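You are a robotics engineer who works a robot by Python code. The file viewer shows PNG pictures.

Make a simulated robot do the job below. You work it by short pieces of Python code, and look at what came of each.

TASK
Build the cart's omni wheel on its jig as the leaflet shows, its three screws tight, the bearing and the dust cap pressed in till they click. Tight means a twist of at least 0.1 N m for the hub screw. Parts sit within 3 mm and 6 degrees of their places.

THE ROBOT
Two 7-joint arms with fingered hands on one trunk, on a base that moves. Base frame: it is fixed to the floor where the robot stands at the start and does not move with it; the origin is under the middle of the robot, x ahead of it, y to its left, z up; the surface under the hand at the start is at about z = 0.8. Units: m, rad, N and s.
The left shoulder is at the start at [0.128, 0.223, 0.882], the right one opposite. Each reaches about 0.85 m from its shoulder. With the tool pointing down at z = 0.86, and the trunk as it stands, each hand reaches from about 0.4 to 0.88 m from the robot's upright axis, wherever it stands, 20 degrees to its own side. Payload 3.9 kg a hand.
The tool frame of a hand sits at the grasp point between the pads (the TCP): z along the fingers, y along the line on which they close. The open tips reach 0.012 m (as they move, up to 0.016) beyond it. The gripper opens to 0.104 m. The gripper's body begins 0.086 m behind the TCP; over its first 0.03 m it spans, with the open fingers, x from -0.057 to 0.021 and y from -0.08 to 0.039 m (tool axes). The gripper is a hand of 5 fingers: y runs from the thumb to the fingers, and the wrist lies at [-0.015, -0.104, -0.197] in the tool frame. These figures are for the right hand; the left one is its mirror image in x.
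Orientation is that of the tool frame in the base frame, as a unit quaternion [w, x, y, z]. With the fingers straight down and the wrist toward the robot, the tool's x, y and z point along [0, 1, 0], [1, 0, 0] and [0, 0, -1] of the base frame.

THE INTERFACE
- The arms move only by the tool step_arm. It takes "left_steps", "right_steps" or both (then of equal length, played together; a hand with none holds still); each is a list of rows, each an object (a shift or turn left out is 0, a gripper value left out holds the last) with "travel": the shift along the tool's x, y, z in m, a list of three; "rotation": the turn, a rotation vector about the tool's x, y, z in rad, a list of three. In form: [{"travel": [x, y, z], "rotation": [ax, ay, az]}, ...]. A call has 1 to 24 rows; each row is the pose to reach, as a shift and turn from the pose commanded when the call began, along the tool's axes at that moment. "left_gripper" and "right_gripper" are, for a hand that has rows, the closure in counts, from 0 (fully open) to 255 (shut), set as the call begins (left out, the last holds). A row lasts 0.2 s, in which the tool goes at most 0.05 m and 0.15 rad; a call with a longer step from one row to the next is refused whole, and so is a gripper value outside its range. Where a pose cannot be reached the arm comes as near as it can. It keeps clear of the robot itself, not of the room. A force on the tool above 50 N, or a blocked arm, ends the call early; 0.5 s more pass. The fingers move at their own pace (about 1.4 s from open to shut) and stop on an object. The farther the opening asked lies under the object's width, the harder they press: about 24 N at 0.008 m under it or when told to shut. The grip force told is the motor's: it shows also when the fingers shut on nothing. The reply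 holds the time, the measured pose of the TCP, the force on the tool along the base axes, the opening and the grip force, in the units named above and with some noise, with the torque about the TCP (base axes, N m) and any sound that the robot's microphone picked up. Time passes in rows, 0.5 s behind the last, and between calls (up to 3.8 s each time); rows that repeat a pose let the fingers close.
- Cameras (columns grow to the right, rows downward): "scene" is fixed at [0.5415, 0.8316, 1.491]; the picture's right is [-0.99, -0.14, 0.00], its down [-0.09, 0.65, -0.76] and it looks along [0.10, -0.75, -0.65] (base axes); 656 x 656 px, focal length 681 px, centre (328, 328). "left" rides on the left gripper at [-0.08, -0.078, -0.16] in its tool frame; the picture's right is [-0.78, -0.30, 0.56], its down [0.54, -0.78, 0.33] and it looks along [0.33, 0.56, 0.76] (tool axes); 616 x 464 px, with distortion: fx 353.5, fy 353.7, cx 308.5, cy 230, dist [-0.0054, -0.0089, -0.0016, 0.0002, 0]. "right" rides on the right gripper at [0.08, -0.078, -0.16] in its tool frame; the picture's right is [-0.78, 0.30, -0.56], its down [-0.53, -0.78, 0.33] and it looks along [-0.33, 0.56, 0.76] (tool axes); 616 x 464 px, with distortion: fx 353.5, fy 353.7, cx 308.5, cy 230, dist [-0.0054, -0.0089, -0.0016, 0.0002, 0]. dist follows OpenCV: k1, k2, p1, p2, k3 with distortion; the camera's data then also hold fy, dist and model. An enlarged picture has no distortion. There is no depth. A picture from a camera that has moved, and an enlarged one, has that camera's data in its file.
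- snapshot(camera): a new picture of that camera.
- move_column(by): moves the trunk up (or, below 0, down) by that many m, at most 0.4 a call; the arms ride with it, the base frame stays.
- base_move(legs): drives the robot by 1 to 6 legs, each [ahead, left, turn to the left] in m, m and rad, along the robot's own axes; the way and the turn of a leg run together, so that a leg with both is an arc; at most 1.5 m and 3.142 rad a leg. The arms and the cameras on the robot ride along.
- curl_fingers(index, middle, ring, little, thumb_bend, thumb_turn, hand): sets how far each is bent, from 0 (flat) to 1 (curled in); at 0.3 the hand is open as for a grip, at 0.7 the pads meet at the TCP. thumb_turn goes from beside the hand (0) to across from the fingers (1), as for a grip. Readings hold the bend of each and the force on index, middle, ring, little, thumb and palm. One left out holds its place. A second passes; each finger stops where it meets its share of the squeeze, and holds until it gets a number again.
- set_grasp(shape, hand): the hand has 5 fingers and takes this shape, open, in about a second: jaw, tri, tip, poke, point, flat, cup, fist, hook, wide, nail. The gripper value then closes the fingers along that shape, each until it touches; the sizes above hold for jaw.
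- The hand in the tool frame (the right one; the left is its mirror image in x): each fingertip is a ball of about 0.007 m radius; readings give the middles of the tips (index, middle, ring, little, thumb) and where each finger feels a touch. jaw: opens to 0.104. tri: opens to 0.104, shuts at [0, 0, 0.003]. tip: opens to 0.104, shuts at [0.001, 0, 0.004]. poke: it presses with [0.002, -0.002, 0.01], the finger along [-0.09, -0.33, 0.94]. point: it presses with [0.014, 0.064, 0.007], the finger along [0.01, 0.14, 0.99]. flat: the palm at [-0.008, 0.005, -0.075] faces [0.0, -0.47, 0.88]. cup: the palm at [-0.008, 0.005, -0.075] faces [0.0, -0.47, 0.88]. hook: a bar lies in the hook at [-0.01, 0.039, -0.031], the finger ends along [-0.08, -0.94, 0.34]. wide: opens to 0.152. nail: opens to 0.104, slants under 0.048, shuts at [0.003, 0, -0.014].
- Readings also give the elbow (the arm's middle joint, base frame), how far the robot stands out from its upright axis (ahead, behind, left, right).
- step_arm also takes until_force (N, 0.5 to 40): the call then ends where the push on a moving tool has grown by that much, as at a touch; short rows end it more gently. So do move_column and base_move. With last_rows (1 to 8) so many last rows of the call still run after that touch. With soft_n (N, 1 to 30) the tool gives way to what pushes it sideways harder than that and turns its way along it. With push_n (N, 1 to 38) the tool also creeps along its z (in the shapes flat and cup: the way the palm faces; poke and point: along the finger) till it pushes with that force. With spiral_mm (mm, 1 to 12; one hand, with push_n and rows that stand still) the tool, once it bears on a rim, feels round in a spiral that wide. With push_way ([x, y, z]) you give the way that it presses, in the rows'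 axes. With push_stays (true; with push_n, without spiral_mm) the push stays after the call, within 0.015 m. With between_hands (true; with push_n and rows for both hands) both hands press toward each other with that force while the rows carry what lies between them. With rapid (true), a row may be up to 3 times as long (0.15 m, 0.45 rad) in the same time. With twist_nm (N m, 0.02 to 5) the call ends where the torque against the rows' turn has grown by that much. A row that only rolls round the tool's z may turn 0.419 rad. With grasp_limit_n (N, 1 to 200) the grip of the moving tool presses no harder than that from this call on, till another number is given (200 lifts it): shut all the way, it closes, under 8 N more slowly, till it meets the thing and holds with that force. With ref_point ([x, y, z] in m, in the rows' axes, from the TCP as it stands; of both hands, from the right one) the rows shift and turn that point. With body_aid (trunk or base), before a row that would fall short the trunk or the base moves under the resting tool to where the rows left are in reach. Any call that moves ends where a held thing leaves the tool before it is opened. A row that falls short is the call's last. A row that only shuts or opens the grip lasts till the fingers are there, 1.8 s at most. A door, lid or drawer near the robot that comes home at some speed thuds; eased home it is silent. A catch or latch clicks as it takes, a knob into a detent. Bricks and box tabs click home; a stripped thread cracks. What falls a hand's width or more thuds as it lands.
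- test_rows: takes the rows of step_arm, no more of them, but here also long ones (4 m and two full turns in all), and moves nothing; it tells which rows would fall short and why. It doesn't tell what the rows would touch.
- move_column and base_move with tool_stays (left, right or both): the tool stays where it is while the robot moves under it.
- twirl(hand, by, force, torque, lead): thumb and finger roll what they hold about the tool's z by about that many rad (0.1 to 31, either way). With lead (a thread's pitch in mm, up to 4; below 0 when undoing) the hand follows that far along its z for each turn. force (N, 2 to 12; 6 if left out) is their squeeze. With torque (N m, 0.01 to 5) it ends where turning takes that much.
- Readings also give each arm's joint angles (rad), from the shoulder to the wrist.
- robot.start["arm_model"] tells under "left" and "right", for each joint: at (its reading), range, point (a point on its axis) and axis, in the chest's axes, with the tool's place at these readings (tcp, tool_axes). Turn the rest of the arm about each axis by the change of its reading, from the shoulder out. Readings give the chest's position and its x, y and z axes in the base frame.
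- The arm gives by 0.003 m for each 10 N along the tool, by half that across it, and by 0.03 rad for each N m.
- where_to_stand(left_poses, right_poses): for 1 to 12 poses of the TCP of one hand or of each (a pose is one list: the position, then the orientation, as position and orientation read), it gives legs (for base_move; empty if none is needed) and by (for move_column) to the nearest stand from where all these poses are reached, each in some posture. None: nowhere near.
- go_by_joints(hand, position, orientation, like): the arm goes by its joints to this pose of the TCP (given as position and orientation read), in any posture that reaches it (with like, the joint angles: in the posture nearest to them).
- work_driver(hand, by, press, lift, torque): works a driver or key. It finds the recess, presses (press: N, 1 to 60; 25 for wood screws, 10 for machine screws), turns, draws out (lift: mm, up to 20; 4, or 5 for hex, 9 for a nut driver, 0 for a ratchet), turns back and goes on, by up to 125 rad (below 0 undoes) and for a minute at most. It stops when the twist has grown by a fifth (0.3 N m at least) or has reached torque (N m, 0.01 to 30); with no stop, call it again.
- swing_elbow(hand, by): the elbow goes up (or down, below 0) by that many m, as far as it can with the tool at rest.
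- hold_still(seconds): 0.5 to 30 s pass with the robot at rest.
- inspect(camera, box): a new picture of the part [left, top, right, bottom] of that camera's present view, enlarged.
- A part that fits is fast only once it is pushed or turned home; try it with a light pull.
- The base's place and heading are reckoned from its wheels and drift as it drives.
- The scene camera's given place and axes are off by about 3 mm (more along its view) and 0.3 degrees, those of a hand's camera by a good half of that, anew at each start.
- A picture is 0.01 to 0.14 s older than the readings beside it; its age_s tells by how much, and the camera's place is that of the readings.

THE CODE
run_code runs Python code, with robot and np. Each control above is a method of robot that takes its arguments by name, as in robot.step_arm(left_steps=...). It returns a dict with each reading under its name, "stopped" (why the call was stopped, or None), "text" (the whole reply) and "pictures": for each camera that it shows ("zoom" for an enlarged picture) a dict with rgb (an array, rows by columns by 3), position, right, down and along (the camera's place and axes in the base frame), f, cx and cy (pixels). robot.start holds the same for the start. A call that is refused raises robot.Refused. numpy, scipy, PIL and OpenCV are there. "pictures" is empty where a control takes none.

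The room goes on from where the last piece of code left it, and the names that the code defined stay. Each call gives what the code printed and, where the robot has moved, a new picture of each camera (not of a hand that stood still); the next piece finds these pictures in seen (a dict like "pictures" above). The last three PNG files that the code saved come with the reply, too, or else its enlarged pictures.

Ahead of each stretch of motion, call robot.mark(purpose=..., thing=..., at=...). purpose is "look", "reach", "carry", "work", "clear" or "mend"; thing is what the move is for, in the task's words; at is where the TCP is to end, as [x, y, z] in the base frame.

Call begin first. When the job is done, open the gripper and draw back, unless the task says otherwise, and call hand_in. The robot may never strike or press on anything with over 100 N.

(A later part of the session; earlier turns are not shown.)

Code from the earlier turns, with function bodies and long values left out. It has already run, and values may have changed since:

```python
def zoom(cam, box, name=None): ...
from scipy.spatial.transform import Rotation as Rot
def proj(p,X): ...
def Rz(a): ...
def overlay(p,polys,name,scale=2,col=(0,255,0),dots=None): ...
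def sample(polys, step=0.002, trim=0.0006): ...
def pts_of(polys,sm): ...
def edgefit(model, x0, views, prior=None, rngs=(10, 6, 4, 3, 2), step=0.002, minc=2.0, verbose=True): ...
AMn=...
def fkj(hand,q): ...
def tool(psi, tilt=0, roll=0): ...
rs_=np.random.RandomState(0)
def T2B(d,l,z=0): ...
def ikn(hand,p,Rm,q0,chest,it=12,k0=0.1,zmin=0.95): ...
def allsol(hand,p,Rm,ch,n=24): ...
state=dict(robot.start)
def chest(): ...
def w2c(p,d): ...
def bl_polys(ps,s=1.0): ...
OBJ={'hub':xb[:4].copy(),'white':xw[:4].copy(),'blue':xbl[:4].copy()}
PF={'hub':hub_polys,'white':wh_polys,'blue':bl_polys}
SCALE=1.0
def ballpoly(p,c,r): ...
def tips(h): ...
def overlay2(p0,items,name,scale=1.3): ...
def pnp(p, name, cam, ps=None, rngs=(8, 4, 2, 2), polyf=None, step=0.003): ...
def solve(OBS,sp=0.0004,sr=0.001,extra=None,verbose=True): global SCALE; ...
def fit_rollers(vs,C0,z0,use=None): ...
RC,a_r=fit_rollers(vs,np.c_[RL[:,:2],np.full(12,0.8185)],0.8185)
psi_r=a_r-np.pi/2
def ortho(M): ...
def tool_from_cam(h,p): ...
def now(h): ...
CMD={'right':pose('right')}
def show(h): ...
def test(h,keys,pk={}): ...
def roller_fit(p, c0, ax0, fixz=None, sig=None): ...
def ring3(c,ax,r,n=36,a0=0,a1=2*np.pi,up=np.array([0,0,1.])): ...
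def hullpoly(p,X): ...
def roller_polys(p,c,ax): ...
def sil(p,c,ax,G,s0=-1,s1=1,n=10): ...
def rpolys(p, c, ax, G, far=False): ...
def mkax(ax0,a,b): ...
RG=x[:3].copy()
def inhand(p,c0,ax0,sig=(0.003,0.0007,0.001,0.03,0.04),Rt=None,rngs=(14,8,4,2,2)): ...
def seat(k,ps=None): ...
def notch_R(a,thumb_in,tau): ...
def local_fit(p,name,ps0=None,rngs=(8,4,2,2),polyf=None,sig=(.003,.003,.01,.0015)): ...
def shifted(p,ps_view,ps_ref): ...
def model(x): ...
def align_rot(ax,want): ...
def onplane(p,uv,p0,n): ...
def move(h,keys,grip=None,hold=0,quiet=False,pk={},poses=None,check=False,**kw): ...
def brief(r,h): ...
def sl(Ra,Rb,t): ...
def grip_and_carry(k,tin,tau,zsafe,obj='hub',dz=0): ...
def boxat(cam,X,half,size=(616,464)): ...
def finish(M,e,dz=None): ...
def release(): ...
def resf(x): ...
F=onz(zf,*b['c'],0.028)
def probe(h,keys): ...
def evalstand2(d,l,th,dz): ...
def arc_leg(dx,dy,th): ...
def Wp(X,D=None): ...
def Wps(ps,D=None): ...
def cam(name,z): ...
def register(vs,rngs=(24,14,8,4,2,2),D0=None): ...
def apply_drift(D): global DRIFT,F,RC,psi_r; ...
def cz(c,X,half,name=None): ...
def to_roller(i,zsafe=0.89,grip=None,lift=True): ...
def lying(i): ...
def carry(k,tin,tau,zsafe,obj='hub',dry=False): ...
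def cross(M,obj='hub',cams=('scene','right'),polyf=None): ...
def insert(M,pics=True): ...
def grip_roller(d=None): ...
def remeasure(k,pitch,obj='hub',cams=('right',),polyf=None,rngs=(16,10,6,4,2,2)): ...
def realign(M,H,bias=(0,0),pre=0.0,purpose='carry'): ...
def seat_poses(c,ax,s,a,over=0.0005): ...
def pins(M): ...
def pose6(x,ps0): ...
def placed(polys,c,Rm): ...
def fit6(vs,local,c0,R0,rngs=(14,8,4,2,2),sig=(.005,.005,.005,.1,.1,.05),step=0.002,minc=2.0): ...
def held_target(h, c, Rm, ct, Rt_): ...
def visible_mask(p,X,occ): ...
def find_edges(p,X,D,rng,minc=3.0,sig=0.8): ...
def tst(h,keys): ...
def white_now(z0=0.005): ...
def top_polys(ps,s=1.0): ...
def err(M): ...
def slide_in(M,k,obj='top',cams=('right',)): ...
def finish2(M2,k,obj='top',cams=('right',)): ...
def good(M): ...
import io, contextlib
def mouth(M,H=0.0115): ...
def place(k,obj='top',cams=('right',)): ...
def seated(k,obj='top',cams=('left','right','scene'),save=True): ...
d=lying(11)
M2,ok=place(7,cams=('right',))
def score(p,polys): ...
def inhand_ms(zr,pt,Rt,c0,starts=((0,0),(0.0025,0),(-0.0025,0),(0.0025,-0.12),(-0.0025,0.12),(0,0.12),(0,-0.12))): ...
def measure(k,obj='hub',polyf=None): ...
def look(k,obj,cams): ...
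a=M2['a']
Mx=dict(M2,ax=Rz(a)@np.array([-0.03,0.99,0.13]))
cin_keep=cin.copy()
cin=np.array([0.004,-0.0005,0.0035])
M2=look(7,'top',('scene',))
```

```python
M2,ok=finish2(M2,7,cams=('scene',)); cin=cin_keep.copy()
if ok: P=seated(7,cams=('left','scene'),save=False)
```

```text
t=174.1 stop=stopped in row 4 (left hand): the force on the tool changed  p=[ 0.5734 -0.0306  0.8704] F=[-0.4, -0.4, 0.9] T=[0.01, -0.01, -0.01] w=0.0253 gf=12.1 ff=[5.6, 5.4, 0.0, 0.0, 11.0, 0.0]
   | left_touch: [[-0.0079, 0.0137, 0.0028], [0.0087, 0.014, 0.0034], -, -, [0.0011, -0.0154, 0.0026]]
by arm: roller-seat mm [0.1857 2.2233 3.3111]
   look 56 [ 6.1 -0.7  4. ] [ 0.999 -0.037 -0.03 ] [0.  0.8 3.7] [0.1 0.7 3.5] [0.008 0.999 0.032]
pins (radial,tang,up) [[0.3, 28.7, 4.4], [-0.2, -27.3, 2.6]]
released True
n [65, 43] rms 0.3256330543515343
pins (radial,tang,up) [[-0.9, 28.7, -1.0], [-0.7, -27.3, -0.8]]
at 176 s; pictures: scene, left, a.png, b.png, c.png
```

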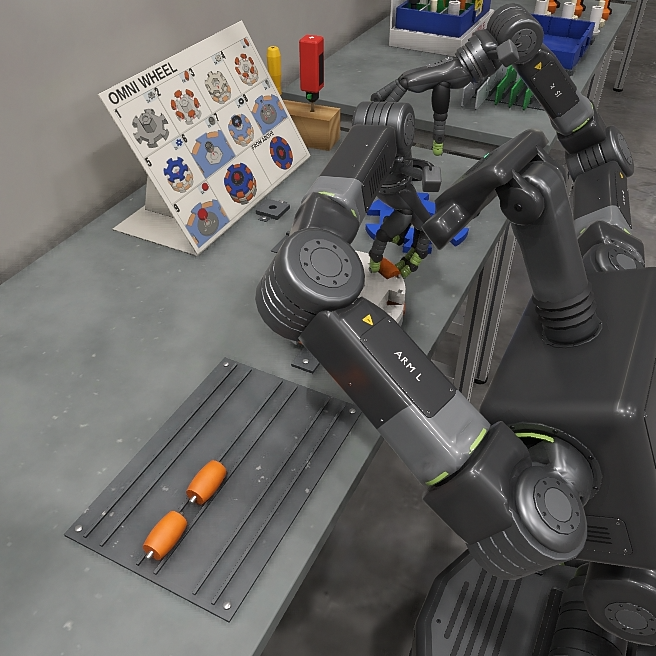

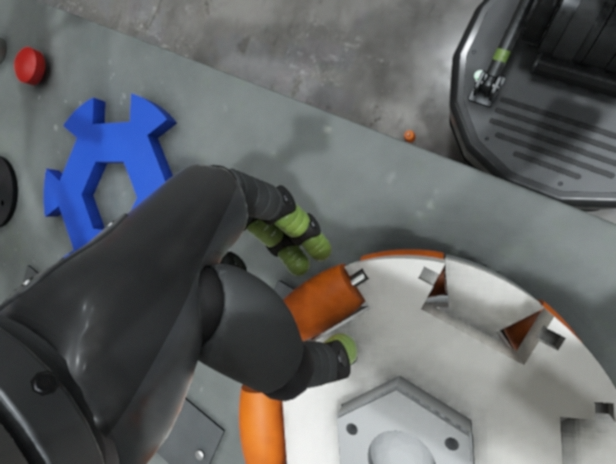

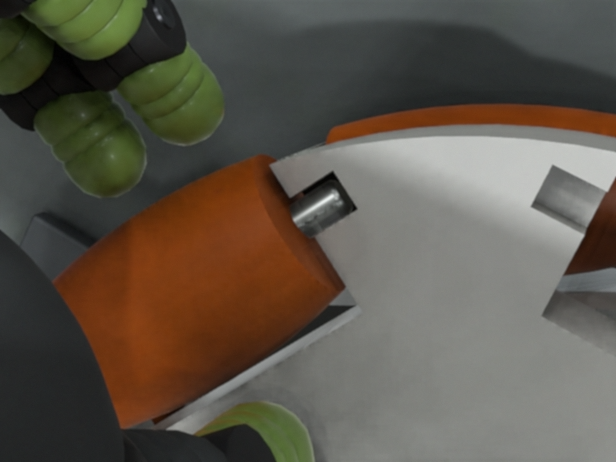

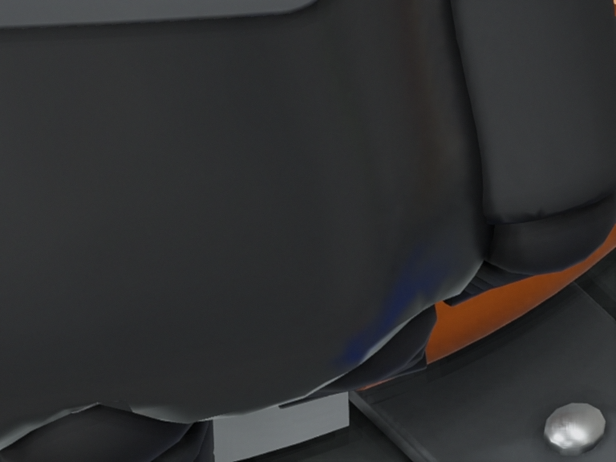

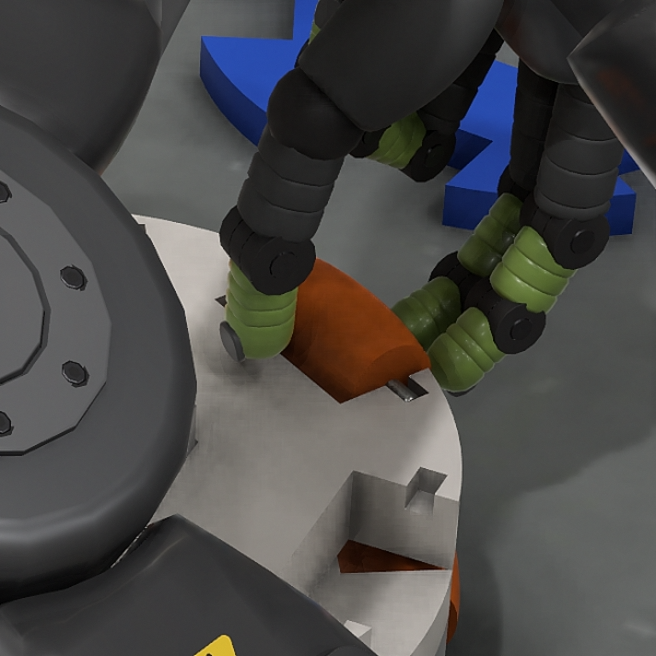

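```python
def lying(i,c0=None):
    c0=RC[i] if c0 is None else c0
    z=cam('left',zoom('left',[270,215,430,375])); z['orange']=1; pt,Rt=tool_from_cam('left',robot.snapshot(camera='left')['pictures']['left'])
    u=np.array([np.cos(psi_r+np.pi/2),np.sin(psi_r+np.pi/2),0]); best=None
    for dx in(0,0.003,-0.003,0.006,-0.006):
        x=edgefit(lambda x:[(dict(z),rpolys(z,c0+x,u,RG,True))],u*dx,[z],prior=lambda x:x/np.array([.005,.005,.0005]),rngs=(14,8,4,2),step=0.001,minc=1.5,verbose=False)
        sc_=score(z,rpolys(z,c0+x,u,RG,True))
        if best is None or sc_>best[0]: best=(sc_,x)
    x=best[1]; overlay(z,rpolys(z,c0+x,u,RG,True),'s.png',1.1)
    d=Rt.T@(c0+x-pt); print('roller in tool',d*1000,'score',best[0]); return d
r=to_roller(7,zsafe=0.93); d=lying(7); show('left')
```

```text
t=180.9 stop= p=[0.7816 0.4398 0.8208] F=[0.2, 0.3, -0.2] T=[0.01, 0.0, 0.0] w=0.0424 gf=0.0 ff=[0.0, 0.1, 0.0, 0.1, 0.0, 0.0]
roller in tool [ 0.4264 -0.0157  3.0296] score 93
now [0.7819 0.4389 0.8212] off cmd mm [ 0.2  0.6 -1.8] mrad [-1.4 -3.8 -1.7]
at 181 s; pictures: scene, left, s.png
```

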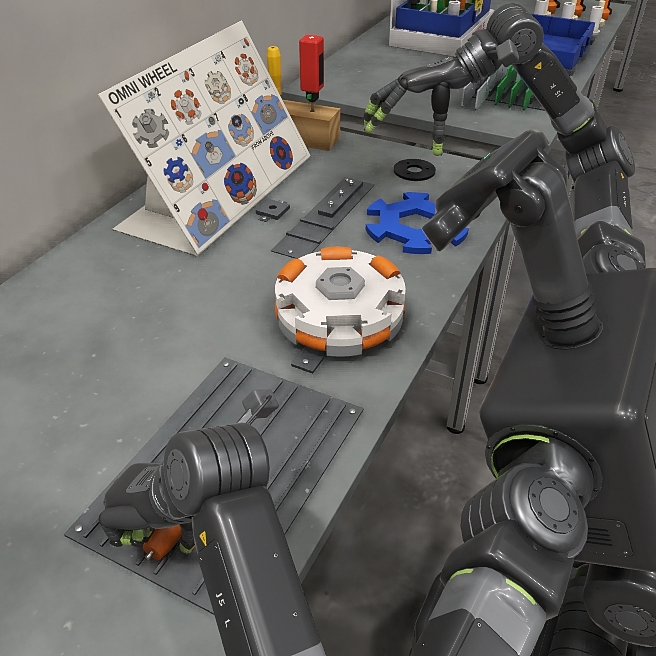

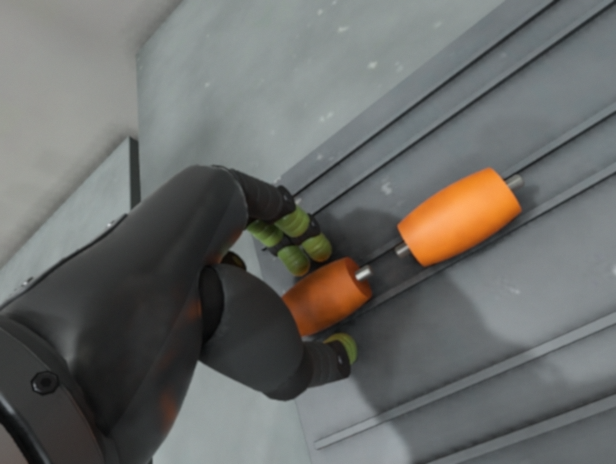

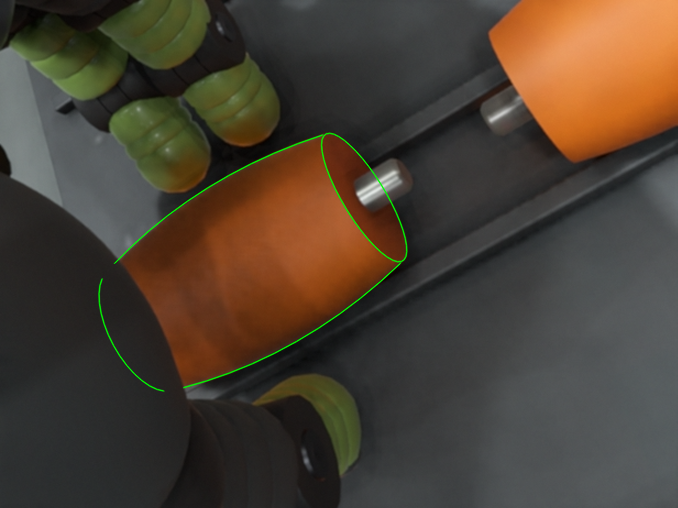

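```python
grip_roller(d*[1,1,0]+[0,0,0.004]); carry(1,True,0.43,0.925,obj='top'); M2,ok=place(1,cams=('scene',))
if ok: P=seated(1,cams=('left','scene'),save=False)
```

```text
t=183.2 stop= p=[0.7811 0.439  0.8235] F=[1.6, 0.0, 0.0] T=[0.01, -0.01, 0.02] w=0.0238 gf=12.2 ff=[5.1, 6.8, 0.1, 0.0, 10.7, 0.1]
   | left_mean force: [1.26, -0.26, 0.82]
   | left_touch: [[-0.0083, 0.0125, 0.0043], [0.0084, 0.0135, 0.0038], -, -, [0.0006, -0.0162, 0.0027]]
t=187.6 stop= p=[0.707  0.0806 0.8872] F=[0.2, 0.8, -0.1] T=[-0.05, -0.02, 0.01] w=0.0238 gf=12.2 ff=[5.5, 5.9, 0.0, 0.0, 11.3, 0.0]
   | left_touch: [[-0.0083, 0.0139, 0.0038], [0.0091, 0.0127, 0.0041], -, -, [-0.0002, -0.0162, 0.0029]]
   look 68 [ 1.2 -1.   3.4] [ 0.999 -0.037  0.016] [ 0.2  2.  21.2] [ 0.3  2.  20.9] [-0.034  0.999 -0.003]
   look 66 [ 1.6 -1.   3.3] [ 1.    -0.021  0.016] [-0.1 -0.6 12.3] [-0.  -0.7 12.7] [ 0.016  1.    -0.003]
t=190.5 stop=stopped in row 4 (left hand): the force on the tool changed  p=[0.7087 0.0783 0.8687] F=[0.7, 1.0, 0.8] T=[0.0, 0.02, -0.03] w=0.0252 gf=11.2 ff=[4.9, 6.1, 0.1, 0.0, 11.3, 0.0]
   | left_touch: [[-0.0082, 0.0125, 0.0044], [0.0084, 0.0133, 0.0047], -, -, [0.0017, -0.0168, 0.0018]]
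by arm: roller-seat mm [ 0.4758 -3.3849  2.3372]
   look 58 [ 1.7 -1.7  3. ] [ 1.    -0.014  0.019] [-1.1 -0.6  3.5] [-1.  -0.5  3.2] [ 0.001  1.    -0.011]
pins (radial,tang,up) [[-1.0, 27.5, 2.9], [-1.0, -28.5, 3.5]]
released True
n [76, 24] rms 0.28377863297888023
pins (radial,tang,up) [[-0.9, 28.3, -1.6], [-0.6, -27.7, -1.5]]
at 192 s; pictures: scene, left, a.png, b.png, c.png
```

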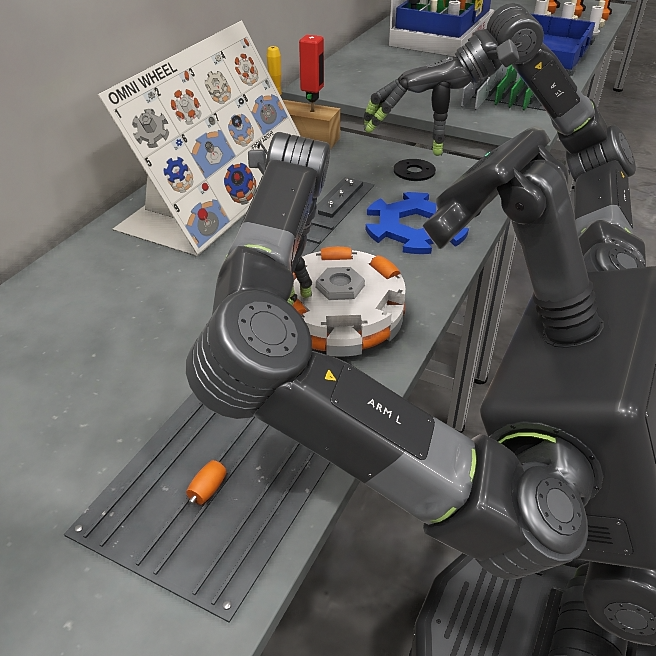

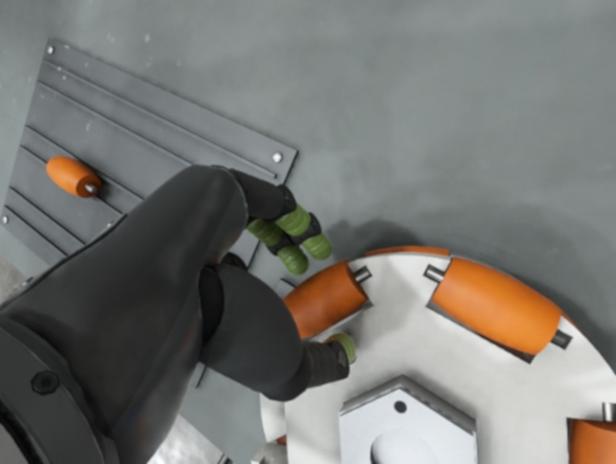

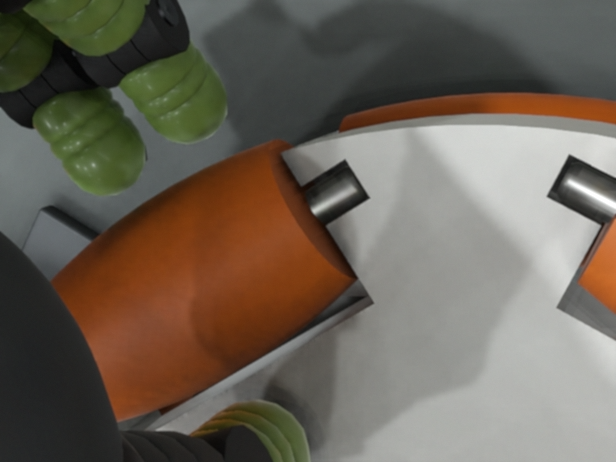

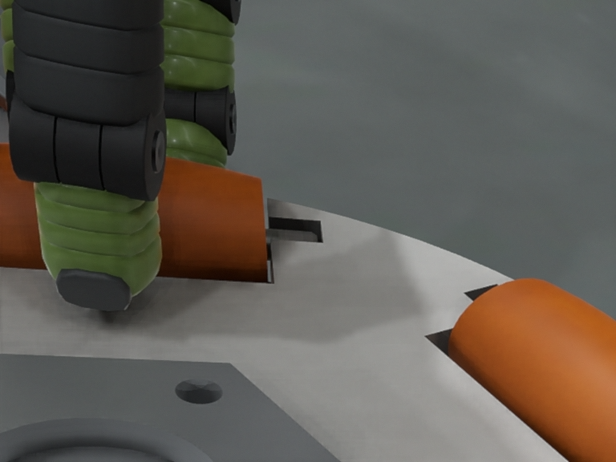

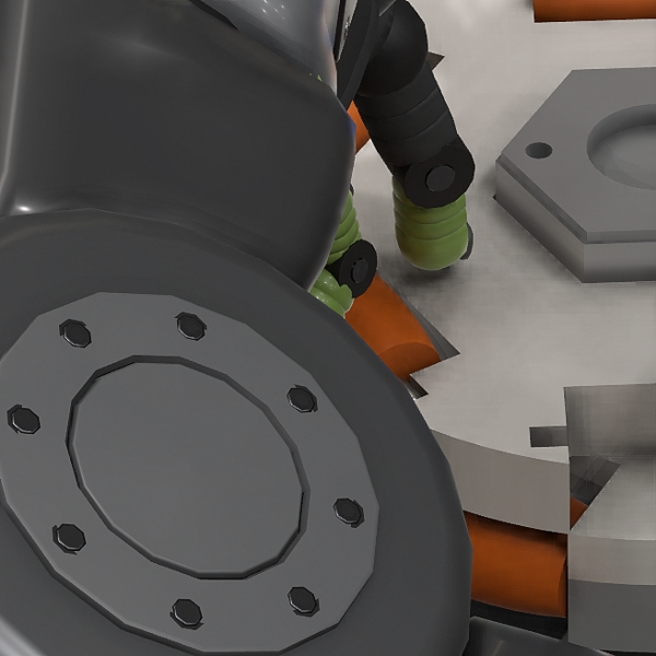

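```python
r=to_roller(6,zsafe=0.92); d=lying(6); assert np.abs(d[:2]).max()<0.007
grip_roller(d*[1,1,0.5]+[0,0,0.002]); carry(3,False,0.47,0.92,obj='top'); M2,ok=place(3,cams=('scene',))
if ok: P=seated(3,cams=('left','scene'),save=False)
```

```text
t=195.7 stop= p=[0.7574 0.3629 0.8221] F=[1.2, -0.5, -0.3] T=[0.01, -0.03, -0.03] w=0.0431 gf=0.1 ff=[0.1, 0.0, 0.0, 0.0, 0.0, 0.0]
roller in tool [ 0.9089 -0.6859  5.0751] score 94
t=197.2 stop= p=[0.755  0.3631 0.8211] F=[0.5, -0.2, -0.2] T=[-0.04, 0.0, 0.0] w=0.0264 gf=11.8 ff=[6.3, 4.7, 0.0, 0.0, 10.9, 0.1]
   | left_mean force: [0.3, 0.06, -0.11]
   | left_touch: [[-0.0082, 0.0132, 0.0041], [0.008, 0.014, 0.003], -, -, [0.0002, -0.0165, 0.003]]
t=200.2 stop= p=[0.6232 0.1066 0.8873] F=[-0.8, 0.5, -0.4] T=[-0.01, -0.02, 0.0] w=0.0263 gf=11.8 ff=[6.0, 4.7, 0.0, 0.1, 10.8, 0.0]
   | left_touch: [[-0.0082, 0.0147, 0.0042], [0.0079, 0.0133, 0.003], -, -, [0.0009, -0.0142, 0.0027]]
   look 70 [ 0.1 -0.7  2.8] [ 1.     0.007 -0.003] [-0.   0.3 19.9] [-0.1  0.2 19.8] [-0.008 -1.     0.008]
   look 70 [ 0.5 -0.1  3.8] [ 1.     0.009 -0.003] [-1.9 -0.9 11.8] [-2.3 -1.1 11.5] [-0.003 -1.    -0.001]
t=202.6 stop= p=[0.6226 0.107  0.8695] F=[1.7, -1.0, 3.4] T=[0.01, 0.04, 0.02] w=0.0263 gf=12.3 ff=[7.5, 5.3, 0.0, 0.1, 10.6, 0.0]
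   | left_touch: [[-0.0086, 0.0134, 0.0046], [0.0092, 0.0137, 0.0038], -, -, [0.0004, -0.0149, 0.0019]]
by arm: roller-seat mm [-0.8547 -0.3565  1.2626]
   look 60 [0.6 0.3 3.9] [ 0.996 -0.002  0.087] [-0.6 -0.6  2. ] [-1.  -0.7  1.7] [-0.032 -0.996 -0.084]
pins (radial,tang,up) [[-1.9, -28.6, -0.7], [-0.1, 27.2, 4.1]]
released True
n [81, 0] rms 0.3447563539210235
pins (radial,tang,up) [[-2.6, 27.5, -2.4], [-2.4, -28.5, -2.4]]
at 204 s; pictures: scene, left, a.png, b.png, c.png
```

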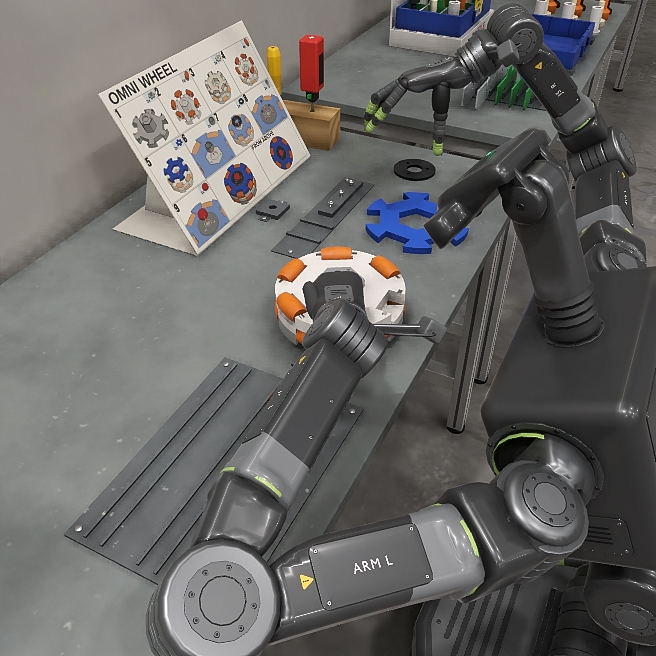

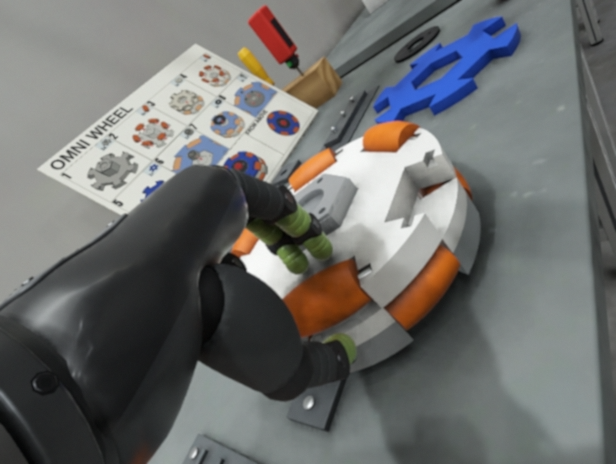

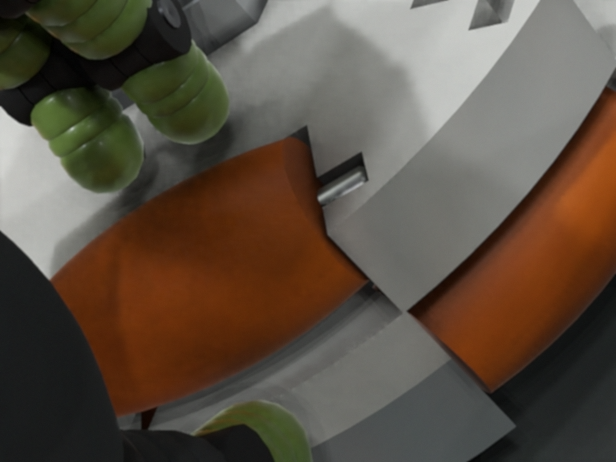

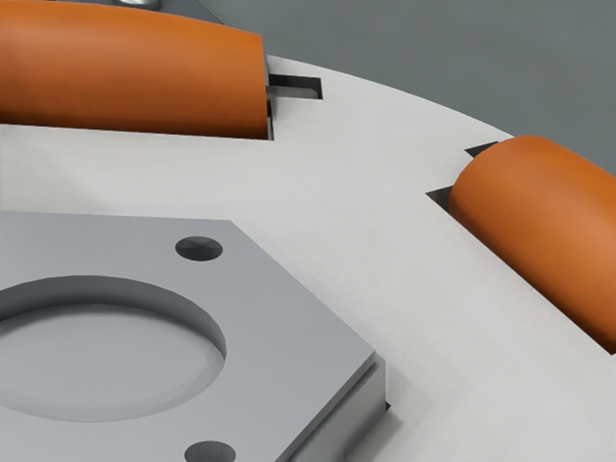

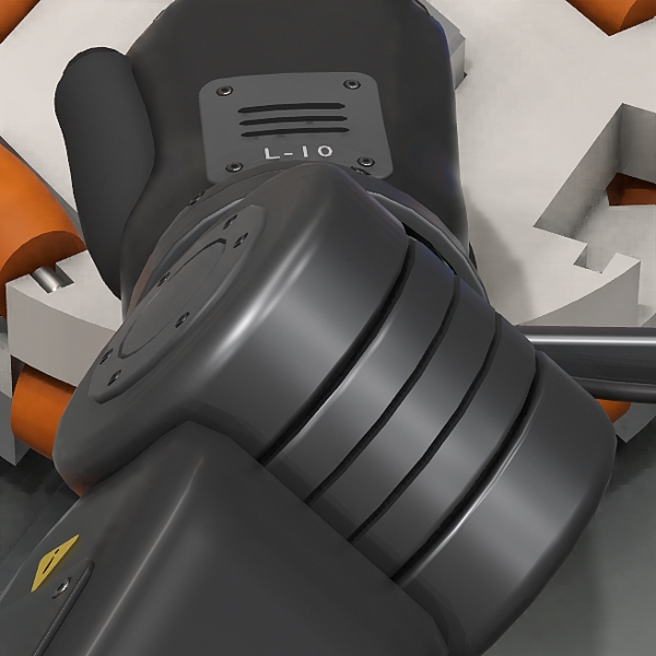

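```python
def rframe():
    x,y,h=state['robot x, y, heading']; return np.array([x,y,0]),Rz(h),h
def toR(X): o,Rm,h=rframe(); return (np.array(X)-o)@Rm
def fromR(X): o,Rm,h=rframe(); return np.array(X)@Rm.T+o
sca=cam('scene',robot.snapshot(camera='scene')['pictures']['scene']); o_,Rm_,hd=rframe()
for uv in[(484,415),(437,245)]:
    print([toR(onplane(sca,uv,fromR([0,yy,0]),Rm_[:,1])).round(3) for yy in(0.13,0.05)])
edge=toR(Wp(T2B(0.442,0.2,0.8)))[0]; print('edge',edge,'roller',toR(F),'leg',toR(Wp([0.362,-0.484,0])),'right end',toR(Wp(T2B(0.442,-0.39,0.8))))
def armpts(h,q,ch):
    e,Rr,pts,J=fkj(h,q); P=ch[0]+pts@ch[1].T; T=ch[0]+ch[1]@e; Rw_=ch[1]@Rr; s=1 if h=='right' else -1
    out=[(P[1]+(P[3]-P[1])*t,0.065) for t in np.linspace(0,1,6)]+[(P[3]+(P[5]-P[3])*t,0.06) for t in np.linspace(0,1,6)]
    out+=[(P[5]+(T-P[5])*t,0.05) for t in(0.3,0.6)]+[(T+Rw_@np.array(v)*[1,1,1],r_) for v,r_ in[((0,0.06,0),0.02),((0,-0.06,0),0.015),((-0.04*s,0.06,-0.01),0.02),((0.08*s,-0.078,-0.16),0.035)]]
    return out,T,Rw_,P
def clearance(h,q,ch):
    pts,T,Rw_,P=armpts(h,q,ch); ct=9;cb=9
    for X,r_ in pts:
        x,y,z=toR(X); dx=max(edge-x,0); dz=max(z-0.815,0.72-z,0); ct=min(ct,np.hypot(dx,dz)-r_)
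        rr=np.hypot(x,y) if x>0 else abs(y); cb=min(cb,np.hypot(max(rr-0.265,0),max(z-0.26,0))-r_)
    return ct,cb,toR(T),toR(P[3]),Rw_
ch=chest(); Fr=toR(F)
for psd in(20,40):
    print(psd)
    for k,v in allsol('right',fromR([Fr[0],Fr[1],0.14]),tool(hd+np.radians(psd),-0.2),ch,n=30).items(): print('  ',k,round(v[0],2),v[1].round(2),toR(v[2]).round(2),np.round(clearance('right',v[1],ch)[:2],3))
print(state['right_joint angles'])
```

```text
[array([0.206, 0.13 , 0.916]), array([0.218, 0.05 , 0.831])]
[array([0.283, 0.13 , 1.119]), array([0.307, 0.05 , 1.064])]
edge 0.32620146540414735 roller [ 0.2033 -0.307   0.028 ] leg [ 0.3845 -0.6359  0.    ] right end [ 0.326 -0.687  0.8  ]
20
   (np.False_, np.False_, -1, 1) 1.1 [ 0.12  0.7  -0.9   1.19 -0.95 -0.19  1.65] [ 0.06 -0.42  0.63] [0.144 0.02 ]
   (np.False_, np.False_, 1, -1) 0.91 [-0.06  0.51 -0.41  1.19  0.65 -0.12 -0.32] [ 0.01 -0.38  0.62] [0.144 0.02 ]
   (np.False_, np.False_, 1, 1) 0.96 [-0.03  0.56 -0.52  1.19  0.16 -0.09  0.26] [ 0.02 -0.39  0.62] [0.144 0.02 ]
   (np.False_, np.True_, 1, -1) 0.77 [ 0.35  0.78 -1.35  1.19  2.09  0.37 -1.09] [ 0.11 -0.44  0.64] [0.137 0.02 ]
40
   (np.False_, np.False_, -1, 1) 1.13 [ 0.17  0.73 -0.93  1.16 -0.92 -0.01  1.35] [ 0.07 -0.43  0.63] [0.144 0.027]
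   (np.False_, np.True_, 1, 1) 0.01 [ 0.97 -0.05  2.56  1.16  2.82  1.16  0.1 ] [ 0.28 -0.22  0.59] [0.035 0.027]
   (np.False_, np.True_, 1, -1) 0.9 [ 0.55  0.8  -1.66  1.16  1.83  0.32 -0.94] [ 0.16 -0.45  0.64] [0.113 0.027]
   (np.False_, np.False_, -1, -1) 0.18 [ 0.83 -0.2   2.22  1.16 -0.1  -1.2  -2.82] [ 0.24 -0.18  0.58] [0.064 0.027]
   (np.False_, np.False_, 1, -1) 1.1 [ 0.13  0.7  -0.84  1.16  1.37 -0.03 -0.99] [ 0.06 -0.42  0.63] [0.144 0.027]
   (np.False_, np.False_, 1, 1) 1.12 [ 0.16  0.72 -0.91  1.16  0.03 -0.01  0.39] [ 0.07 -0.43  0.63] [0.144 0.027]
[2.393, 1.375, -1.051, 1.871, -1.222, 1.414, -2.768]
at 204 s; pictures: none, as the robot has not moved
```

```python
chL=(ch[0]+Rm_@[0.014,0,-0.044],Rm_@Rot.from_rotvec([0,0.07,0]).as_matrix()@Rm_.T@ch[1])
for psd,tl in((40,-0.2),(40,-0.1),(25,-0.1),(60,-0.25)):
    print(psd,tl)
    for k,v in allsol('right',fromR([Fr[0],Fr[1],0.029]),tool(hd+np.radians(psd),tl),chL,n=24).items():
        q,e,pts=v[1],0,0
        for z in np.linspace(0.029,0.13,6): q,e,pts=ikn('right',fromR([Fr[0],Fr[1],z]),tool(hd+np.radians(psd),tl),q,chL,it=10,k0=0)
        print('  ',round(v[0],2),v[1].round(2),np.round(clearance('right',v[1],chL)[:2],3),'-> up',q.round(2))
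```

```text
40 -0.2
   0.01 [ 0.41  0.5  -1.13  0.64 -2.79 -0.27 -2.99] [ 0.121 -0.001] -> up [ 0.12  0.82 -0.84  1.36 -2.85  0.08 -2.99]
   0.59 [ 0.26  0.38 -0.48  0.64  2.27 -0.32 -2.32] [ 0.121 -0.001] -> up [ 0.22  0.87 -1.04  1.37  2.36  0.14 -1.82]
   0.03 [0.8  0.06 2.54 0.64 2.83 0.9  0.17] [ 0.088 -0.001] -> up [ 1.09 -0.1   2.54  1.37  2.85  1.29  0.07]
   0.1 [ 0.6   0.52 -1.78  0.64 -1.88 -0.41  2.9 ] [ 0.109 -0.001] -> up [ 0.47  0.92 -1.45  1.37 -1.07 -0.29  1.83]
   0.6 [ 0.34  0.46 -0.86  0.64 -0.19  0.26  0.46] [ 0.121 -0.001] -> up [ 0.11  0.81 -0.84  1.37 -0.14 -0.09  0.56]
40 -0.1
   0.46 [ 0.32  0.4  -0.67  0.49 -0.31  0.47  0.41] [0.121 0.004] -> up [ 0.02  0.76 -0.69  1.32 -0.26  0.07  0.58]
   0.46 [ 0.43  0.47 -1.23  0.49  0.46  0.48  0.12] [0.121 0.004] -> up [ 0.07  0.8  -0.79  1.32  0.58  0.08 -0.2 ]
   0.46 [ 0.27  0.3  -0.22  0.49  2.24 -0.53 -2.54] [0.121 0.004] -> up [-0.03  0.71 -0.56  1.32  2.14 -0.11 -1.91]
   0.01 [ 0.42  0.46 -1.17  0.49 -2.76 -0.47 -2.99] [0.121 0.004] -> up [ 0.11  0.82 -0.84  1.3  -2.85 -0.09 -2.99]
25 -0.1
   0.01 [ 0.31  0.42 -0.85  0.55 -2.79 -0.4  -2.99] [ 0.121 -0.016] -> up [-0.06  0.68 -0.53  1.32 -2.85 -0.02 -2.99]
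   0.52 [ 0.22  0.21  0.07  0.55  2.1  -0.49 -2.43] [ 0.121 -0.016] -> up [-0.1   0.62 -0.45  1.34  1.95 -0.01 -1.6 ]
   0.02 [ 0.54  0.48 -1.76  0.55 -1.71 -0.58  2.98] [ 0.117 -0.016] -> up [ 0.46  0.9  -1.54  1.34 -1.25 -0.52  2.25]
   0.52 [ 0.24  0.33 -0.39  0.55 -0.38  0.4   0.48] [ 0.121 -0.016] -> up [-0.1   0.63 -0.46  1.34 -0.33  0.    0.68]
   0.52 [ 0.3   0.41 -0.81  0.55  0.29  0.39  0.18] [ 0.121 -0.016] -> up [-0.1   0.63 -0.46  1.34  0.35  0.    0.01]
   0.52 [ 0.49  0.48 -1.6   0.55  1.28  0.54 -0.14] [ 0.12  -0.016] -> up [ 0.3   0.88 -1.27  1.34  1.82  0.41 -0.96]
60 -0.25
   0.14 [ 0.74  0.5  -2.09  0.65 -1.91 -0.37  2.87] [0.093 0.02 ] -> up [ 0.76  0.91 -1.83  1.38 -0.99 -0.23  1.64]
   0.62 [ 0.45  0.51 -1.13  0.65 -0.4   0.25  0.57] [0.121 0.02 ] -> up [ 0.49  0.92 -1.39  1.38 -0.33 -0.11  0.76]
   0.01 [ 0.55  0.54 -1.48  0.65 -2.83 -0.25 -2.99] [0.113 0.02 ] -> up [ 0.49  0.92 -1.36  1.36 -2.85  0.08 -2.99]
   0.6 [ 0.37  0.47 -0.85  0.65  2.26 -0.3  -2.32] [0.121 0.02 ] -> up [ 0.61  0.93 -1.59  1.38  2.36  0.16 -1.83]
   0.62 [ 0.65  0.53 -1.79  0.65  0.84  0.3  -0.13] [0.104 0.02 ] -> up [ 0.25  0.86 -1.    1.38  0.8  -0.16 -0.57]
   0.62 [ 0.55  0.54 -1.48  0.65  0.3   0.25  0.15] [0.113 0.02 ] -> up [ 0.37  0.9  -1.21  1.38  0.29 -0.11  0.05]
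at 204 s; pictures: none, as the robot has not moved
```

```python
Rf=tool(hd+np.radians(50),-0.1); pre=fromR([Fr[0],Fr[1],0.14])
qpre,e,pts=ikn('right',pre,Rf,[0.2,0.7,-0.8,1.1,-0.3,0.3,0.5],ch,it=30,k0=0); print(qpre.round(2),e)
def evalpath(h,qs,ch,n=9):
    ct=9;cb=9;dev=0;sink=0;ln=0
    for qa,qb in zip(qs[:-1],qs[1:]):
        rs=[clearance(h,qa+(qb-qa)*t,ch) for t in np.linspace(0,1,n)]; T=np.array([r[2] for r in rs]); d=T[-1]-T[0]
        t=np.clip((T-T[0])@d/(d@d),0,1); dev=max(dev,np.linalg.norm(T-T[0]-np.outer(t,d),axis=1).max()); sink=max(sink,min(T[0,2],T[-1,2])-T[:,2].min())
        ct=min(ct,min(r[0] for r in rs)); cb=min(cb,min(r[1] for r in rs)); ln+=np.linalg.norm(np.diff(T,axis=0),axis=1).sum()
        if (T[:,1]>-0.25).any(): cb=-1
    return ct,cb,dev,sink,ln
qn=np.array(state['right_joint angles']); print('direct',np.round(evalpath('right',[qn,qpre],ch),3))
best=None; lo,hi=AMn['right']['rng'].T; mu=(qn+qpre)/2+[0,0.3,0,0,0,0,0]; sd=np.array([0.6,0.3,0.6,0.4,0.5,0.4,0.8])
for it in range(7):
    Q=np.clip(mu+sd*rs_.randn(40,7),lo+0.2,hi-0.2); sc=[]
    for q in Q:
        ct,cb,dev,sink,ln=evalpath('right',[qn,q,qpre],ch,6); sc.append(min(ct,0.08)*10+min(cb,0.02)*10-max(0,dev-0.15)*10-max(0,sink-0.02)*10-0.15*ln-0.03*(np.abs(q-qn).max()+np.abs(q-qpre).max()))
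    i=np.argsort(sc)[::-1][:8]; mu=Q[i].mean(0); sd=Q[i].std(0)*1.1+0.02
qm=mu; print(qm.round(2),np.round(evalpath('right',[qn,qm,qpre],ch,13),3))
for qa,qb in((qn,qm),(qm,qpre)):
    for t in np.linspace(0,1,6): r_=clearance('right',qa+(qb-qa)*t,ch); print(np.round(r_[:2],3),r_[2].round(2),r_[3].round(2),(r_[4][:,2]@Rm_).round(2))
```

```text
[ 0.16  0.72 -0.9   1.08 -0.3   0.2   0.56] 2.354892762214535e-16
direct [-0.06  -1.     0.313  0.     1.186]
[ 0.83  1.75 -1.34  1.74 -0.14  1.28 -1.17] [-0.06   0.037  0.099  0.     0.987]
[0.102 0.56 ] [ 0.49 -0.31  1.  ] [ 0.2  -0.54  0.92] [ 0.19  0.33 -0.93]
[0.03 0.56] [ 0.48 -0.3   0.9 ] [ 0.19 -0.55  0.9 ] [-0.25  0.65 -0.72]
[-0.02  0.56] [ 0.46 -0.3   0.81] [ 0.16 -0.55  0.88] [-0.37  0.88 -0.29]
[-0.05   0.463] [ 0.44 -0.31  0.74] [ 0.14 -0.55  0.88] [-0.13  0.99  0.07]
[-0.06  0.4 ] [ 0.4  -0.33  0.67] [ 0.12 -0.55  0.9 ] [0.28 0.95 0.14]
[-0.009  0.344] [ 0.34 -0.37  0.6 ] [ 0.12 -0.55  0.92] [ 0.61  0.79 -0.12]
[-0.009  0.344] [ 0.34 -0.37  0.6 ] [ 0.12 -0.55  0.92] [ 0.61  0.79 -0.12]
[0.02  0.277] [ 0.37 -0.37  0.49] [ 0.14 -0.55  0.86] [ 0.69  0.61 -0.39]
[0.059 0.217] [ 0.37 -0.36  0.39] [ 0.15 -0.54  0.79] [ 0.67  0.38 -0.63]
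[0.105 0.167] [ 0.35 -0.35  0.29] [ 0.14 -0.51  0.73] [ 0.53  0.15 -0.83]
[0.138 0.129] [ 0.29 -0.33  0.21] [ 0.11 -0.47  0.67] [ 0.27 -0.02 -0.96]
[0.144 0.037] [ 0.2  -0.31  0.14] [ 0.07 -0.43  0.63] [-0.06 -0.08 -1.  ]
at 204 s; pictures: none, as the robot has not moved
```

```python
import time
print(state['text'])
from PIL import Image
p=robot.snapshot(camera='scene')['pictures']['scene']; Image.fromarray(p['rgb']).save('scene_now.png')
p=robot.snapshot(camera='right')['pictures']['right']; Image.fromarray(p['rgb']).save('right_now.png')
p=robot.snapshot(camera='left')['pictures']['left']; Image.fromarray(p['rgb']).save('left_now.png')
```

```text
clock: 204.1
left_position: [0.6245, 0.1065, 0.8683]
left_orientation: [0.231, 0.967, 0.101, 0.02]
left_ft_force: [0.0, -0.3, -0.3]
left_mean force: [0.42, 0.12, 1.06]
left_torque: [-0.01, 0.01, 0.01]
left_grip_width: 0.0428
left_finger_force: 0.1
left_shape: tri
left_bend: [0.54, 0.54, 0.96, 0.98, 0.53, 1.0]
left_finger forces: [0.1, 0.0, 0.0, 0.0, 0.0, 0.0]
left_fingertips: [[-0.009, 0.0271, 0.0039], [0.0096, 0.0291, 0.0035], [0.0251, -0.0067, -0.0565], [0.0362, -0.0079, -0.0646], [-0.0007, -0.0293, 0.0033]]
left_joint angles: [2.321, 0.92, -1.415, 2.423, 1.321, -0.754, 0.787]
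left_elbow: [0.6679, 0.5791, 0.9533]
right_position: [0.5709, -0.2089, 1.0007]
right_orientation: [0.017, 0.671, 0.715, 0.192]
right_ft_force: [0.3, 0.4, -0.2]
right_mean force: [-0.15, -0.09, -0.26]
right_torque: [-0.04, 0.01, 0.02]
right_grip_width: 0.1039
right_finger_force: 0.0
right_shape: jaw
right_bend: [0.3, 0.3, 0.3, 0.3, 0.3, 0.97]
right_finger forces: [0.1, 0.0, 0.0, 0.0, 0.0, 0.0]
right_fingertips: [[0.0054, 0.0579, 0.0025], [-0.0113, 0.0595, 0.0038], [-0.0282, 0.0594, -0.0005], [-0.0436, 0.0577, -0.019], [-0.0004, -0.0587, 0.0016]]
right_joint angles: [2.393, 1.375, -1.051, 1.871, -1.222, 1.414, -2.768]
right_elbow: [0.2182, -0.3331, 0.9242]
left joints allow a turn about the tool's z of: [3.84, -1.222]
trunk travel left (down, up): [-0.041, 0.35]
robot x, y, heading: [0.2065, 0.2413, -0.327]
stands out: [0.564, 0.459, 0.538, 0.61]
chest position: [0.296, 0.2107, 0.901]
chest axes: [[0.8596, -0.2914, -0.4197], [0.3215, 0.9469, 0.001], [0.3971, -0.1357, 0.9077]]
at 204 s; pictures: scene_now.png, right_now.png, left_now.png
```

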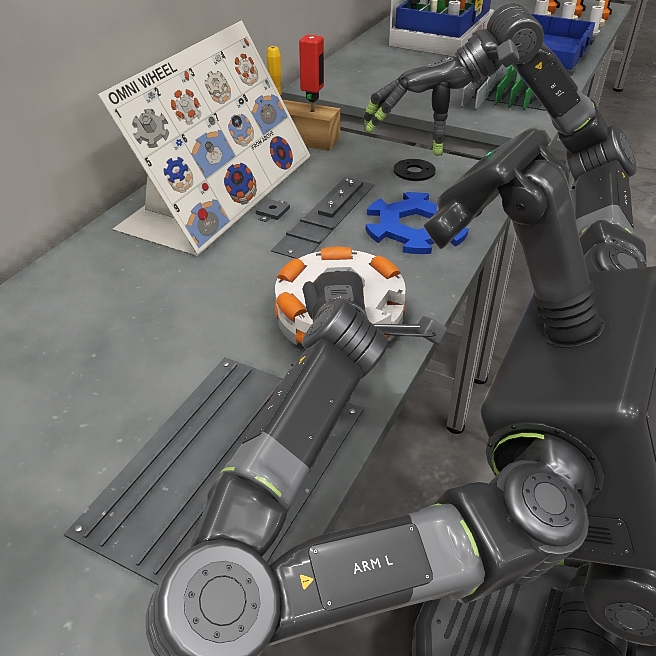

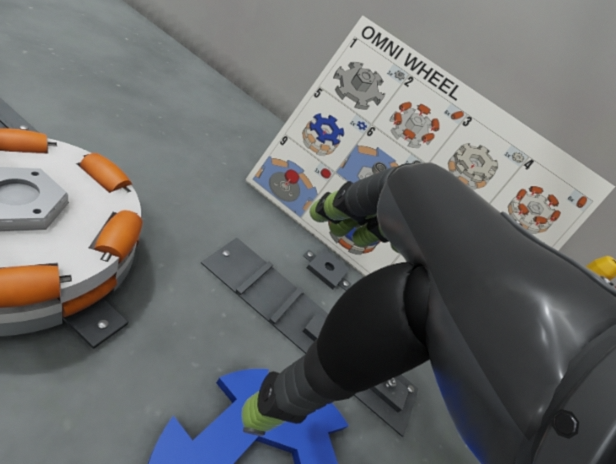

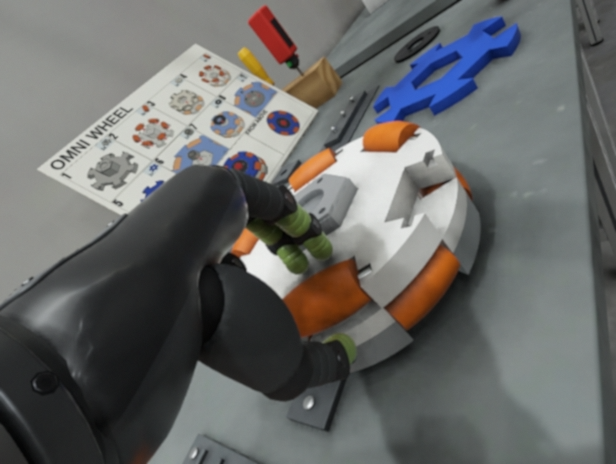

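```python
print('F',F,toR(F),'hd',hd,'edge',edge)
print('pre',pre,toR(pre),qpre)
print(AMn['right']['rng'])
print(CMD['left'],CMD['right'])
print(Rf)
```

```text
F [ 0.3005 -0.1147  0.028 ] [ 0.2033 -0.307   0.028 ] hd -0.327 edge 0.32620146540414735
pre [ 0.3005 -0.1147  0.14  ] [ 0.2033 -0.307   0.14  ] [ 0.1645  0.7178 -0.8988  1.0772 -0.3013  0.2025  0.5634]
[[-1.1519  2.9671]
 [-0.4014  2.5656]
 [-2.5656  2.5656]
 [ 0.0349  2.5133]
 [-2.8623  2.8623]
 [-2.0071  2.0071]
 [-3.002   3.002 ]]
(array([0.6233, 0.108 , 0.8674]), array([[ 0.9779,  0.1897,  0.0882],
       [ 0.209 , -0.8712, -0.4443],
       [-0.0075,  0.4529, -0.8915]])) (array([ 0.5704, -0.2098,  0.9996]), array([[-0.0944,  0.9554,  0.2797],
       [ 0.9676,  0.0221,  0.2514],
       [ 0.234 ,  0.2944, -0.9266]]))
[[-0.519   0.8505 -0.0853]
 [ 0.8548  0.5164 -0.0518]
 [ 0.     -0.0998 -0.995 ]]
at 204 s; pictures: none, as the robot has not moved
```

```python
from scipy.optimize import minimize
ch=chest(); q0=np.array(state['right_joint angles']); lo,hi=AMn['right']['rng'].T
def bodyclr(h,q,ch):
    pts,T,Rw_,P=armpts(h,q,ch); c=9
    for X,r_ in pts[7:]:
        x,y,z=toR(X); c=min(c,np.hypot(np.hypot(max(abs(y)-0.2,0),max(x-0.22,0)),max(z-1.3,0))-r_ if z>0.55 else np.hypot(max(abs(y)-0.13,0),max(x-0.15,0))-r_)
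    return c
def cost(x,verbose=False,n=8):
    qs=[q0]+list(x.reshape(-1,7))+[qpre]
    ct,cb,dev,sink,ln=evalpath('right',qs,ch,n)
    bc=min(bodyclr('right',qa+(qb-qa)*t,ch) for qa,qb in zip(qs[:-1],qs[1:]) for t in(0.25,0.5,0.75,1))
    jl=sum(np.abs(b-a).max() for a,b in zip(qs[:-1],qs[1:]))
    m=min(min((q-lo).min(),(hi-q).min()) for q in qs[1:-1])
    if verbose: print('table',ct,'base',cb,'dev',dev,'sink',sink,'len',ln,'body',bc,'jl',jl,'margin',m)
    return ln+0.1*jl+30*(max(0.06-ct,0)+max(0.02-cb,0)*0.3+max(dev-0.15,0)+max(sink-0.03,0)+max(0.04-bc,0)+max(0.1-m,0))
t0=time.time(); res=[]
for tgt in [(0.15,-0.62,0.85),(0.1,-0.6,0.7),(0.2,-0.65,0.95),(0.1,-0.7,0.9)]:
  for ps_ in (-60,-20,20):
    q,e,pts=ikn('right',fromR(tgt),tool(hd+np.radians(ps_),0.3),q0*0.7+qpre*0.3,ch,it=30,zmin=0.6)
    if e<2e-3: res.append((cost(q),q,tgt,ps_))
res.sort(key=lambda r:r[0])
for r in res[:6]: print(r); cost(r[1],True)
print(time.time()-t0)
```

```text
(np.float64(13.54836607709944), array([ 2.0696,  2.3408, -0.7336,  2.0121, -1.822 ,  1.6325, -2.5762]), (0.2, -0.65, 0.95), -60)
table -0.06 base 0.03702403584884463 dev 0.40862926177261427 sink 0.006568628340288596 len 1.7789520840126254 body 0.13778352953604653 jl 4.105361399083866 margin 0.22484732944523067
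(np.float64(17.296480646021703), array([ 2.3037,  2.5083, -0.8752,  1.8744, -1.8359,  1.5504, -2.9479]), (0.1, -0.7, 0.9), -60)
table -0.06 base 0.03702403584884463 dev 0.4772581496331132 sink 0 len 2.0358291822863834 body 0.13778352953604653 jl 4.644632155109301 margin 0.05405187469230022
(np.float64(17.40930823378091), array([ 2.5224,  2.5556, -1.0008,  2.2739, -1.9285,  1.6827, -2.7224]), (0.15, -0.62, 0.85), -60)
table -0.06 base 0.03702403584884463 dev 0.4440661311939143 sink 0 len 1.8406775613808746 body 0.13778352953604653 jl 4.466467365825977 margin 0.009999999999999787
0.49192166328430176
at 204 s; pictures: none, as the robot has not moved
```

```python
rng=np.random.default_rng(1)
def es(x0,sig=0.4,it=40,pop=40):
    x=x0.copy(); C=np.ones_like(x)*sig; best=(cost(x),x.copy())
    for k in range(it):
        X=np.clip(x+rng.normal(size=(pop,len(x)))*C,np.tile(lo,len(x)//7)+.05,np.tile(hi,len(x)//7)-.05); c=np.array([cost(v,n=6) for v in X]); i=np.argsort(c)[:pop//5]
        C=0.7*C+0.3*np.sqrt(((X[i]-x)**2).mean(0)); x=X[i].mean(0)
        if c[i[0]]<best[0]: best=(c[i[0]],X[i[0]].copy())
    return best
t0=time.time(); out=[]
for x0 in [0.5*q0+0.5*qpre, np.array([0.8,1.8,-1.0,1.9,-0.8,0.9,-1.2]),np.array([0.5,1.4,-0.5,1.6,-0.8,0.9,-1.2])]:
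    b=es(x0,0.6,30,30); out.append(b); print(b); cost(b[1],True,15); print(clearance('right',b[1],ch)[2:4],time.time()-t0)
```

```text
(np.float64(3.9316703222478564), array([ 0.6241,  2.4205, -1.3779,  2.2095,  0.6844,  1.6405, -1.1256]))
table -0.035 base 0.03702403584884463 dev 0.09151037517983641 sink 0.0019315199718096254 len 1.0888608133290303 body 0.06677862868796747 jl 3.609061844207697 margin 0.1451559043527153
(array([ 0.3348, -0.3629,  0.8415]), array([ 0.0878, -0.4554,  1.1139])) 21.164190530776978
(np.float64(4.001656802787255), array([ 0.6286,  2.4134, -1.2861,  2.1732,  0.4277,  1.5287, -0.9147]))
table -0.035 base 0.03702403584884474 dev 0.11429369777523556 sink 0 len 1.029438996427946 body 0.07519478660004533 jl 3.5488092550635217 margin 0.15227980958542675
(array([ 0.3108, -0.3438,  0.7997]), array([ 0.0888, -0.4568,  1.1127])) 40.506367206573486
(np.float64(3.8506340891378095), array([ 0.6495,  2.4482, -1.2746,  2.0331,  0.3564,  1.7705, -0.8332]))
table -0.035 base 0.03702403584884463 dev 0.12457516708552126 sink 0.018536458454952554 len 1.0902232233201201 body 0.10862874775107016 jl 3.665215136452198 margin 0.11742746585637454
(array([ 0.2899, -0.3716,  0.8385]), array([ 0.0825, -0.4485,  1.1197])) 59.667415380477905
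at 204 s; pictures: none, as the robot has not moved
```

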